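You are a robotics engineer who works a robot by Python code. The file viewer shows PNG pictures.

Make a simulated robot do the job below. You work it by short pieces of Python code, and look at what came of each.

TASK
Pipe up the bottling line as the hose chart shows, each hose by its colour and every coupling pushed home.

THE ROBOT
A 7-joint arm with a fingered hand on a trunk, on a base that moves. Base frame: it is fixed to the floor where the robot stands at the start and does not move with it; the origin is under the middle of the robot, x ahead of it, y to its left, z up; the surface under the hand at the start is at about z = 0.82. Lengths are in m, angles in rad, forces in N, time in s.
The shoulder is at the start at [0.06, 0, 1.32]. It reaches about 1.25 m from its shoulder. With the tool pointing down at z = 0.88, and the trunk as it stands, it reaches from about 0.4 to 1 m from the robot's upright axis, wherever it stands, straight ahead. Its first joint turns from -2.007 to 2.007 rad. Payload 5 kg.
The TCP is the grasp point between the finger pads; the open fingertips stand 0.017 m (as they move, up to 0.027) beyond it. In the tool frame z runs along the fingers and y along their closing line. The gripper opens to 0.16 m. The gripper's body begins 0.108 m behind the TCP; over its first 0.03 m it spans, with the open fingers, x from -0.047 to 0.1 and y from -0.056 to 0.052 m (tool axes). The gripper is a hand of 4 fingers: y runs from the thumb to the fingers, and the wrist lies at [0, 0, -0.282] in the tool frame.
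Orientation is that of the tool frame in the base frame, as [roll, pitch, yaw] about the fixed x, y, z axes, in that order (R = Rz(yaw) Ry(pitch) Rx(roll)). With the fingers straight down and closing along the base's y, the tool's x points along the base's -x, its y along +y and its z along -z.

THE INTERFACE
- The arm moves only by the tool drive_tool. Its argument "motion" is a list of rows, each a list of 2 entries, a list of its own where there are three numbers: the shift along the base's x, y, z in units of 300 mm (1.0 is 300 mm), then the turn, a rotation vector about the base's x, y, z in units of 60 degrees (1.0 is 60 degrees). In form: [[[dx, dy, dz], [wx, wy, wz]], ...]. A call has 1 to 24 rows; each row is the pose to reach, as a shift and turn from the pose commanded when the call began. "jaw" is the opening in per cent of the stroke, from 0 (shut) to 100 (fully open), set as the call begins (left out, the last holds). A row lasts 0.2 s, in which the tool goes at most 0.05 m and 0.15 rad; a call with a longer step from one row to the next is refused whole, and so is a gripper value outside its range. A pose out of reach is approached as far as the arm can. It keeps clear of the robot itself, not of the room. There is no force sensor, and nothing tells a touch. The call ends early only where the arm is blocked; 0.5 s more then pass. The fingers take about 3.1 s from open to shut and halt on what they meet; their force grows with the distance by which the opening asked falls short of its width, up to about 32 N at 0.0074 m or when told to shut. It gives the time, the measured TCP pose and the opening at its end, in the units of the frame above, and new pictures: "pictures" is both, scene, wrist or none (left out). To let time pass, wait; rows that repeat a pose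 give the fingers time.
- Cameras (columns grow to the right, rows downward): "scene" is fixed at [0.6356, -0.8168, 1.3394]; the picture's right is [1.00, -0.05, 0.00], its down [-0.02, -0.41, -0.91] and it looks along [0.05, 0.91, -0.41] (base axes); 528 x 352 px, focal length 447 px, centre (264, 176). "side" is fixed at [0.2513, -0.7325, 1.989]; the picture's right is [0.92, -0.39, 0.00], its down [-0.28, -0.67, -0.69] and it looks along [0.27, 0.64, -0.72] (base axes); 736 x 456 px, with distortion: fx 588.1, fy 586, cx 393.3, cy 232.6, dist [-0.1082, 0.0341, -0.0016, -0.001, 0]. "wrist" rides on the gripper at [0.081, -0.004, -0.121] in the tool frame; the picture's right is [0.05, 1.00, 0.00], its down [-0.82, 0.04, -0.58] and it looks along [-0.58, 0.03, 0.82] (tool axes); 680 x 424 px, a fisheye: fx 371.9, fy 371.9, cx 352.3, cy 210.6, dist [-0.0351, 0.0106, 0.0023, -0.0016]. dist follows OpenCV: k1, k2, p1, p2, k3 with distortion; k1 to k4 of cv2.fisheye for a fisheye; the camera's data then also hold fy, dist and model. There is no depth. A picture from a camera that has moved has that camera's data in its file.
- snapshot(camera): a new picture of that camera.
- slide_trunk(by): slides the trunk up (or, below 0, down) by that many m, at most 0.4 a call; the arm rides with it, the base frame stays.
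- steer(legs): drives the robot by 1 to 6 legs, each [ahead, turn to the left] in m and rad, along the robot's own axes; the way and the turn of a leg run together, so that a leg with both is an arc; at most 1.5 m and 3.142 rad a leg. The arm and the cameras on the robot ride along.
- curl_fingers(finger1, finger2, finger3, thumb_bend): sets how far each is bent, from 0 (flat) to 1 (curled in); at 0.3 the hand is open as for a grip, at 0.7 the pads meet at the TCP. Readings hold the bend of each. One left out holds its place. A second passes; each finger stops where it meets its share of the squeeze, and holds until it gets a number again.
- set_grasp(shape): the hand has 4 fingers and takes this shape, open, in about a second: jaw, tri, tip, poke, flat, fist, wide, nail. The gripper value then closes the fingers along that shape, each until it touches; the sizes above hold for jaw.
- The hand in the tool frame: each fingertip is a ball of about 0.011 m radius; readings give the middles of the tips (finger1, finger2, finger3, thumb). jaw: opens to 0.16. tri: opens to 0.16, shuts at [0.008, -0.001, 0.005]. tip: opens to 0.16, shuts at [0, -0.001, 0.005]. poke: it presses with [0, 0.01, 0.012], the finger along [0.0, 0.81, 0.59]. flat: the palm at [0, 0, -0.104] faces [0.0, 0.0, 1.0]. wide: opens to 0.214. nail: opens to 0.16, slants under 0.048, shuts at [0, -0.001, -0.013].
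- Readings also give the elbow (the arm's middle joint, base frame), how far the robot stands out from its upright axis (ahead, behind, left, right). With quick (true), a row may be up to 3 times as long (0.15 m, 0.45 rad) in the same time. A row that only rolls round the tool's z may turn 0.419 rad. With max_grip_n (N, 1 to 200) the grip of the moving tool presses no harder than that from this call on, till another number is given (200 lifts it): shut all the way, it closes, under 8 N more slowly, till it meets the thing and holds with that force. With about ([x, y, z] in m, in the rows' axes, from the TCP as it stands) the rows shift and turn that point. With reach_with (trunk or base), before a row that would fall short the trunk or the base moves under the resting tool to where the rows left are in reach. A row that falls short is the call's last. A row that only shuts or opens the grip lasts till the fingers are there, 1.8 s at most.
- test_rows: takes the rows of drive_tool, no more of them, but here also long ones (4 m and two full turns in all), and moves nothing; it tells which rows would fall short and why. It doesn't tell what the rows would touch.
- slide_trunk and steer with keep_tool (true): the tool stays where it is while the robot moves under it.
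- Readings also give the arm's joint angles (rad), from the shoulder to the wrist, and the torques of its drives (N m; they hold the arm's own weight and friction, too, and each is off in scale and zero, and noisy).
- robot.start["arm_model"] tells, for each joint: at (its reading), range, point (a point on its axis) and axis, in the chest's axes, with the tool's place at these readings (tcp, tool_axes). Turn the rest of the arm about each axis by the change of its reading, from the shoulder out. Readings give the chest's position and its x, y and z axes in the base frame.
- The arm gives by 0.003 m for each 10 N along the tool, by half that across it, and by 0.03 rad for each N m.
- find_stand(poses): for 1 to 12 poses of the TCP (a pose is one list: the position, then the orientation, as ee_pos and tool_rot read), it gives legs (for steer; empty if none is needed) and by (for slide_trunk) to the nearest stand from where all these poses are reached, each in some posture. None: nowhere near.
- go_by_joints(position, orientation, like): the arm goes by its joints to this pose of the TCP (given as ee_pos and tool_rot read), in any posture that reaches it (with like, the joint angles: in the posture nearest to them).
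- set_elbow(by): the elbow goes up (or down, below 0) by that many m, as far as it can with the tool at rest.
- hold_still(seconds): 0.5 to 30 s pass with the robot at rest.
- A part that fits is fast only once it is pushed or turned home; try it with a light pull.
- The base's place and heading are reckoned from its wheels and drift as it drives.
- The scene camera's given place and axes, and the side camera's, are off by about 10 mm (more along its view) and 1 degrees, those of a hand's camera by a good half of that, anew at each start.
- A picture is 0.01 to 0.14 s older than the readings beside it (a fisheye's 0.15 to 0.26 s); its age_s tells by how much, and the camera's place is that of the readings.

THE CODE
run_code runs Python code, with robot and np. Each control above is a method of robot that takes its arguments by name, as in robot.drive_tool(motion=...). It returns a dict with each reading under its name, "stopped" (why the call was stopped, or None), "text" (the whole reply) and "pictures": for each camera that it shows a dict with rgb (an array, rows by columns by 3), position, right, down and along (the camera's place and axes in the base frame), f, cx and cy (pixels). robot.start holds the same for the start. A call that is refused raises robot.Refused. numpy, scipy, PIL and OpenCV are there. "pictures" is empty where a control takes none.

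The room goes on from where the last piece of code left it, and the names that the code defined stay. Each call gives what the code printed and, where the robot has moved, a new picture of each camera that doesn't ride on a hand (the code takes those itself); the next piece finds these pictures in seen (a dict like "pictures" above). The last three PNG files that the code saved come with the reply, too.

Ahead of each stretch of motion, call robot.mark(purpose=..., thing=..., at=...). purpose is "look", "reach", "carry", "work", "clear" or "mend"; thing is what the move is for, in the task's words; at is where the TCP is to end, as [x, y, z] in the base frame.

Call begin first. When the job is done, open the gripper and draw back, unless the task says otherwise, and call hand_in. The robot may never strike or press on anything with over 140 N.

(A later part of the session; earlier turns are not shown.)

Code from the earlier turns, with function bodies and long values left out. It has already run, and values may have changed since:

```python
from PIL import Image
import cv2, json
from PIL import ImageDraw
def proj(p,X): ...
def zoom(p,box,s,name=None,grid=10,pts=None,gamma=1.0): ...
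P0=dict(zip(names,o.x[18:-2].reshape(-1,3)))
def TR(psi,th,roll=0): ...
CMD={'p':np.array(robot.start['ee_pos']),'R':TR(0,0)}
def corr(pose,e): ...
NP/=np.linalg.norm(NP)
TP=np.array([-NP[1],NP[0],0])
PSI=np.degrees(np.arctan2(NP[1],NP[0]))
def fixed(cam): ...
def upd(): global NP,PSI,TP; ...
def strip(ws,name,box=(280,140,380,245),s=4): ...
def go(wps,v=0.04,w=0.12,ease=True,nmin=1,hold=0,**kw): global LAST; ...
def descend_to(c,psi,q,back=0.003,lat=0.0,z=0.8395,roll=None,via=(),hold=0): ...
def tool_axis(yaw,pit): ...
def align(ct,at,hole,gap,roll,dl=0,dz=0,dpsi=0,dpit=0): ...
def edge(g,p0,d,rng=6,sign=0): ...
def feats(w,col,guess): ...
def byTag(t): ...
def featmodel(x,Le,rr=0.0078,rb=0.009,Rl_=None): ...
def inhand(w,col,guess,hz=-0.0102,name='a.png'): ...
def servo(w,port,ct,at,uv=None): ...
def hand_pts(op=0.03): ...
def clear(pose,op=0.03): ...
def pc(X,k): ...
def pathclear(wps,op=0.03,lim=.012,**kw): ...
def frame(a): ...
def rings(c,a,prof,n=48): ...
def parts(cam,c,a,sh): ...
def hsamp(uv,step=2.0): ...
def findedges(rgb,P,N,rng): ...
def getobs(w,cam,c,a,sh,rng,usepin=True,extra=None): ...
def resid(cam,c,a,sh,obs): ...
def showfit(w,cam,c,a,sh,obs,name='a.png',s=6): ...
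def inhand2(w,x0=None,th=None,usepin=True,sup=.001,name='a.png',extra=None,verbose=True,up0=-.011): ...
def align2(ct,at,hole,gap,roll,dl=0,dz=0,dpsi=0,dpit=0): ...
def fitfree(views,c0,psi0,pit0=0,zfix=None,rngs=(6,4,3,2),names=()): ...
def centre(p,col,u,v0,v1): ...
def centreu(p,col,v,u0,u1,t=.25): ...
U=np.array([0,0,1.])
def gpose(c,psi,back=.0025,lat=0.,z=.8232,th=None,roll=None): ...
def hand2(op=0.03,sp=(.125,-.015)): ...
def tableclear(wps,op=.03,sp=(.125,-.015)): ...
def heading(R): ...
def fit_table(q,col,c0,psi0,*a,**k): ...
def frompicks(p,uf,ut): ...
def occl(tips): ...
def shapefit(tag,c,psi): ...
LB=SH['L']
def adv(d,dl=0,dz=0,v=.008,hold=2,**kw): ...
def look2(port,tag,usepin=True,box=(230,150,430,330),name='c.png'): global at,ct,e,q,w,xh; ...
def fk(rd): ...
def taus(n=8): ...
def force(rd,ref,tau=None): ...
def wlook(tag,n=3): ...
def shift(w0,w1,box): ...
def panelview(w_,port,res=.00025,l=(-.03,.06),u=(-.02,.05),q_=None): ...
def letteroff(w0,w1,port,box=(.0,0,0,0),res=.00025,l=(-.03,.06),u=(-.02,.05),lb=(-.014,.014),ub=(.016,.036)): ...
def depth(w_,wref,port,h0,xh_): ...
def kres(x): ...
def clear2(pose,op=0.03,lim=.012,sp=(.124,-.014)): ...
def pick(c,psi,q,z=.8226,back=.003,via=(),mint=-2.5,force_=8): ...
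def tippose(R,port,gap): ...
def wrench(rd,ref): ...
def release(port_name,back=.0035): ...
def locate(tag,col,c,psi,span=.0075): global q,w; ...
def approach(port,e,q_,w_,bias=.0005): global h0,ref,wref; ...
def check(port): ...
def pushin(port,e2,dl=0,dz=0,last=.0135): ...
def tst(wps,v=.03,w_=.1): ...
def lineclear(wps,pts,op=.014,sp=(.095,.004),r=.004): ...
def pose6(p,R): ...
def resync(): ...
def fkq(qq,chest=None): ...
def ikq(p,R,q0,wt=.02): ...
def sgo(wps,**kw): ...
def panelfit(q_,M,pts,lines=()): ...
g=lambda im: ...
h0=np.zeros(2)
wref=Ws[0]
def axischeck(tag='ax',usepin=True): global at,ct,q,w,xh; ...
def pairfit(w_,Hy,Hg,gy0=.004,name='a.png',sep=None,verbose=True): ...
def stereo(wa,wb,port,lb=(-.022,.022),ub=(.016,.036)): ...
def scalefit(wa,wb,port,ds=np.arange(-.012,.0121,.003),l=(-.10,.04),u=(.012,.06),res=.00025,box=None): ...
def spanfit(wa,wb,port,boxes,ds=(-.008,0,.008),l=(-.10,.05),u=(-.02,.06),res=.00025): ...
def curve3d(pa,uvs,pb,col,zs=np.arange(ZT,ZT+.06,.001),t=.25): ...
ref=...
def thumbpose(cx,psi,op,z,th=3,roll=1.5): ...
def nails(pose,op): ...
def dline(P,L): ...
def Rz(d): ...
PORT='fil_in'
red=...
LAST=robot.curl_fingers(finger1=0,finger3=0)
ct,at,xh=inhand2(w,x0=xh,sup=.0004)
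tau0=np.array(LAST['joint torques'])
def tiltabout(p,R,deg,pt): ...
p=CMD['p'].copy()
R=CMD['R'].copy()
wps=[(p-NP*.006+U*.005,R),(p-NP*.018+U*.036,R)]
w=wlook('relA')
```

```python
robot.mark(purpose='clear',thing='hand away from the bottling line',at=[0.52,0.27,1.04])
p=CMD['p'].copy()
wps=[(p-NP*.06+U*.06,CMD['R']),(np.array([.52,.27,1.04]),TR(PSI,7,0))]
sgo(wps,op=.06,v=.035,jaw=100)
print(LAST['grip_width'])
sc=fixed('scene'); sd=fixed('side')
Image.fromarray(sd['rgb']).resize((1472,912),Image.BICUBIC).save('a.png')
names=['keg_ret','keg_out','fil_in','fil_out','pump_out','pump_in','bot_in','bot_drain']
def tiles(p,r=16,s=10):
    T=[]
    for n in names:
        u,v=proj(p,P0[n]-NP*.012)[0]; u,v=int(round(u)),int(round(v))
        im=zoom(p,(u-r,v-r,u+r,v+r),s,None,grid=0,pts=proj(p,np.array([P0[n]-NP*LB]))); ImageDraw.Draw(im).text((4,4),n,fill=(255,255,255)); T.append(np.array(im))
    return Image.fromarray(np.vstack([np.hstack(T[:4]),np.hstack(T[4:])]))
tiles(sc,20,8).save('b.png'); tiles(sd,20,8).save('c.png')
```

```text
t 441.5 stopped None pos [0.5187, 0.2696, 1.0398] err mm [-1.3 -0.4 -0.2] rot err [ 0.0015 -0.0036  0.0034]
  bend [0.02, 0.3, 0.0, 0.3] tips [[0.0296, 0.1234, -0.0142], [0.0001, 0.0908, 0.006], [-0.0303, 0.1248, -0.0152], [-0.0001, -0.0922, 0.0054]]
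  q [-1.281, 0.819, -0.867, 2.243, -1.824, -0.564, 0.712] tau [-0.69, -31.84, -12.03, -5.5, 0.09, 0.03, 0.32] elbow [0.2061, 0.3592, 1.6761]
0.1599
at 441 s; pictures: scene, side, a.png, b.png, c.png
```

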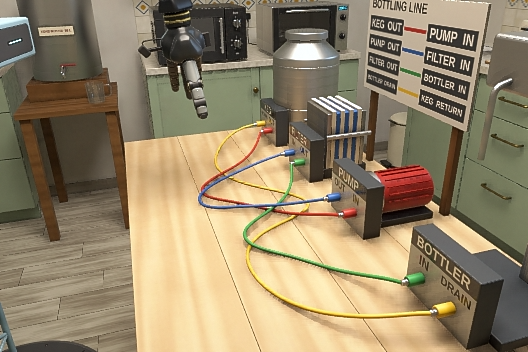

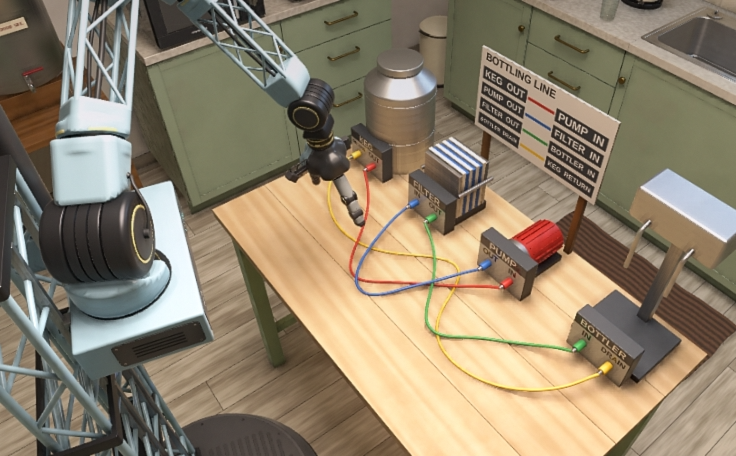

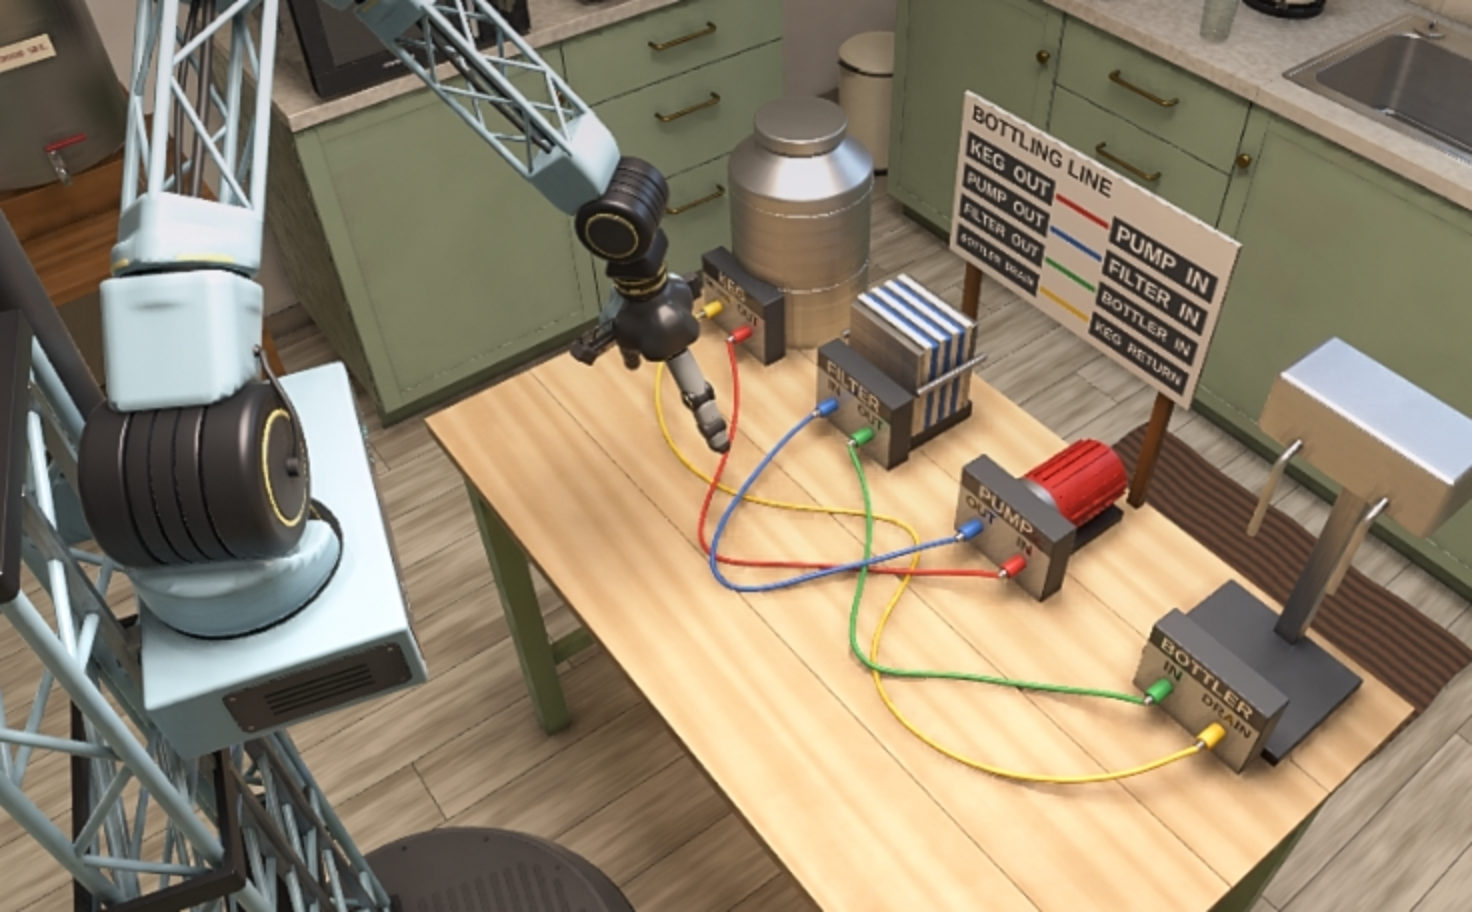

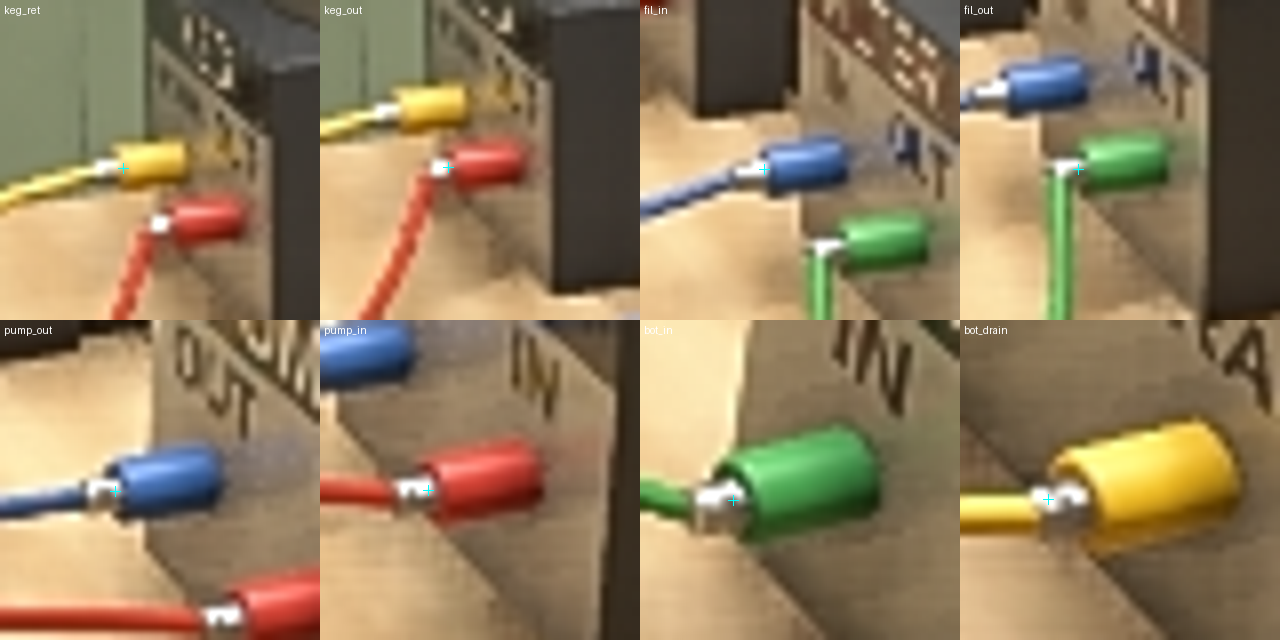

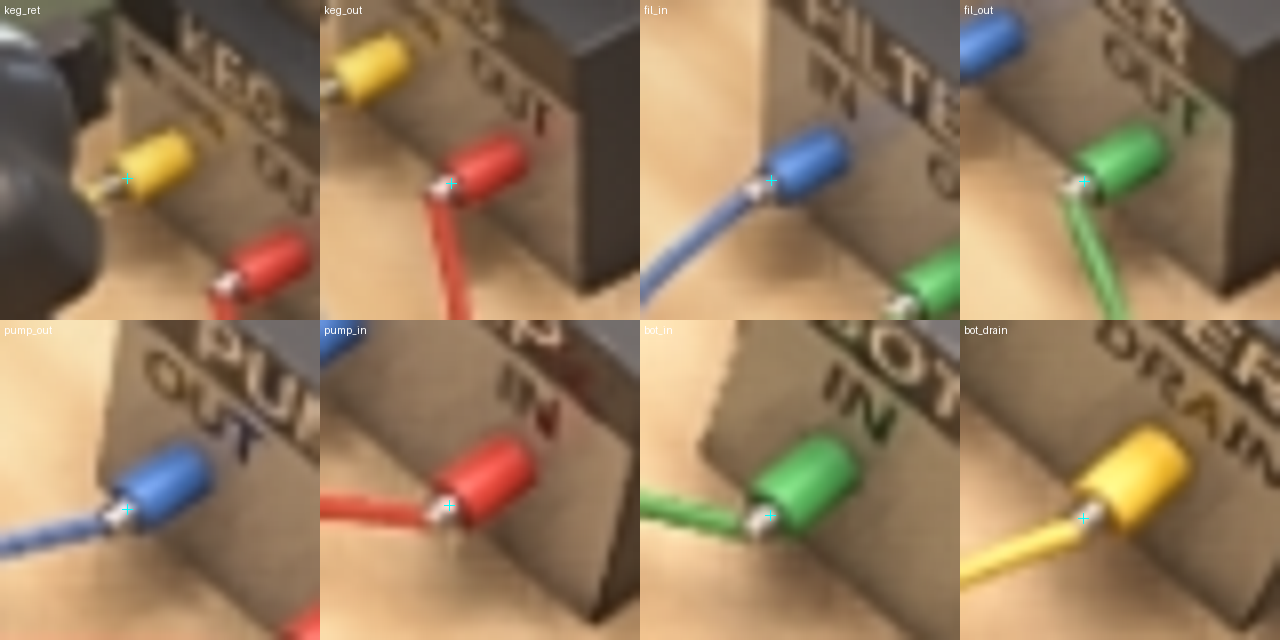

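```python
st=robot.start['pictures']
for cam,cur,nm in (('side',sd,'a.png'),('scene',sc,'b.png')):
    a=st[cam]['rgb'].astype(float); b=cur['rgb'].astype(float); b2=b*a.mean()/b.mean()
    df=np.clip(np.abs(cv2.GaussianBlur(a,(0,0),.7)-cv2.GaussianBlur(b2,(0,0),.7))*3,0,255)
    Image.fromarray(np.vstack([np.hstack([a,b]),np.hstack([df,.5*(a+b)])]).astype(np.uint8)).save(nm)
```

```text
at 441 s; pictures: a.png, b.png
```

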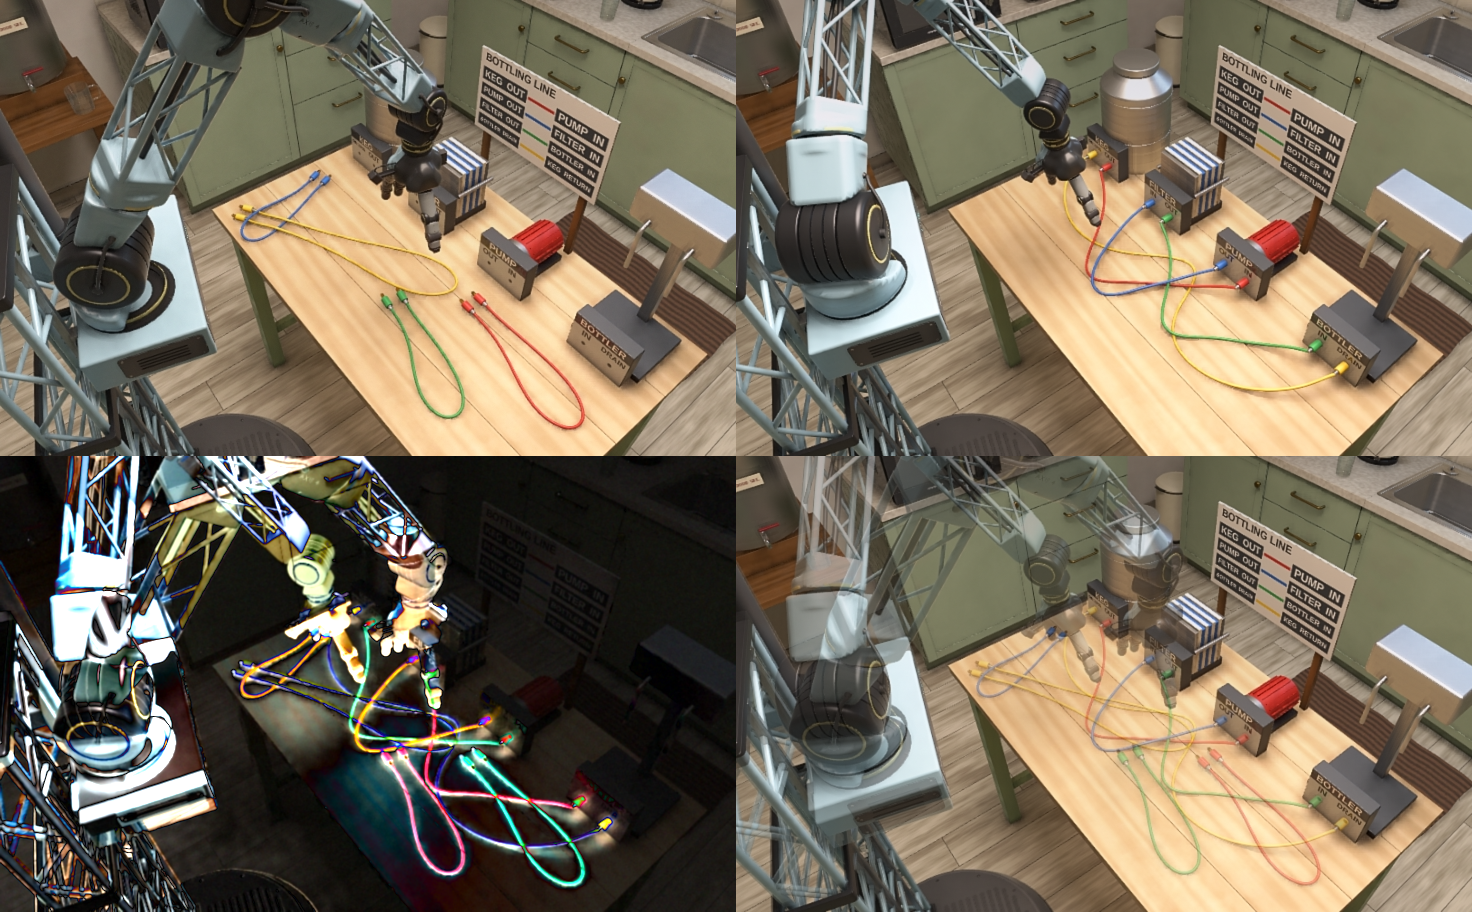

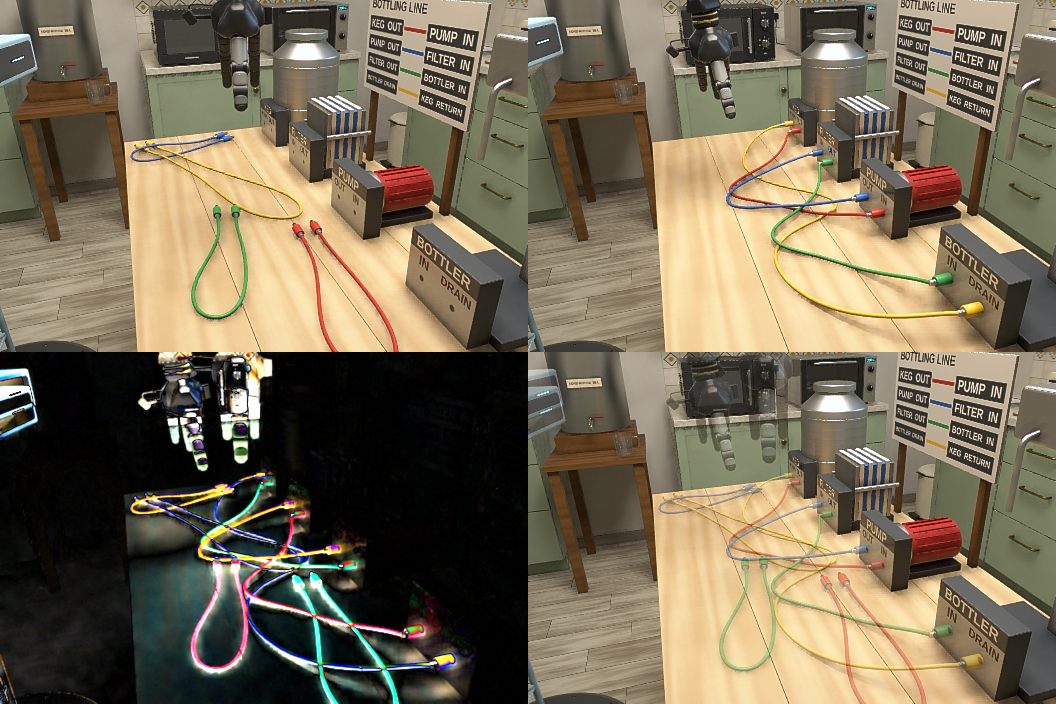

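Request:
hand_in()

```text
Handed in.
```

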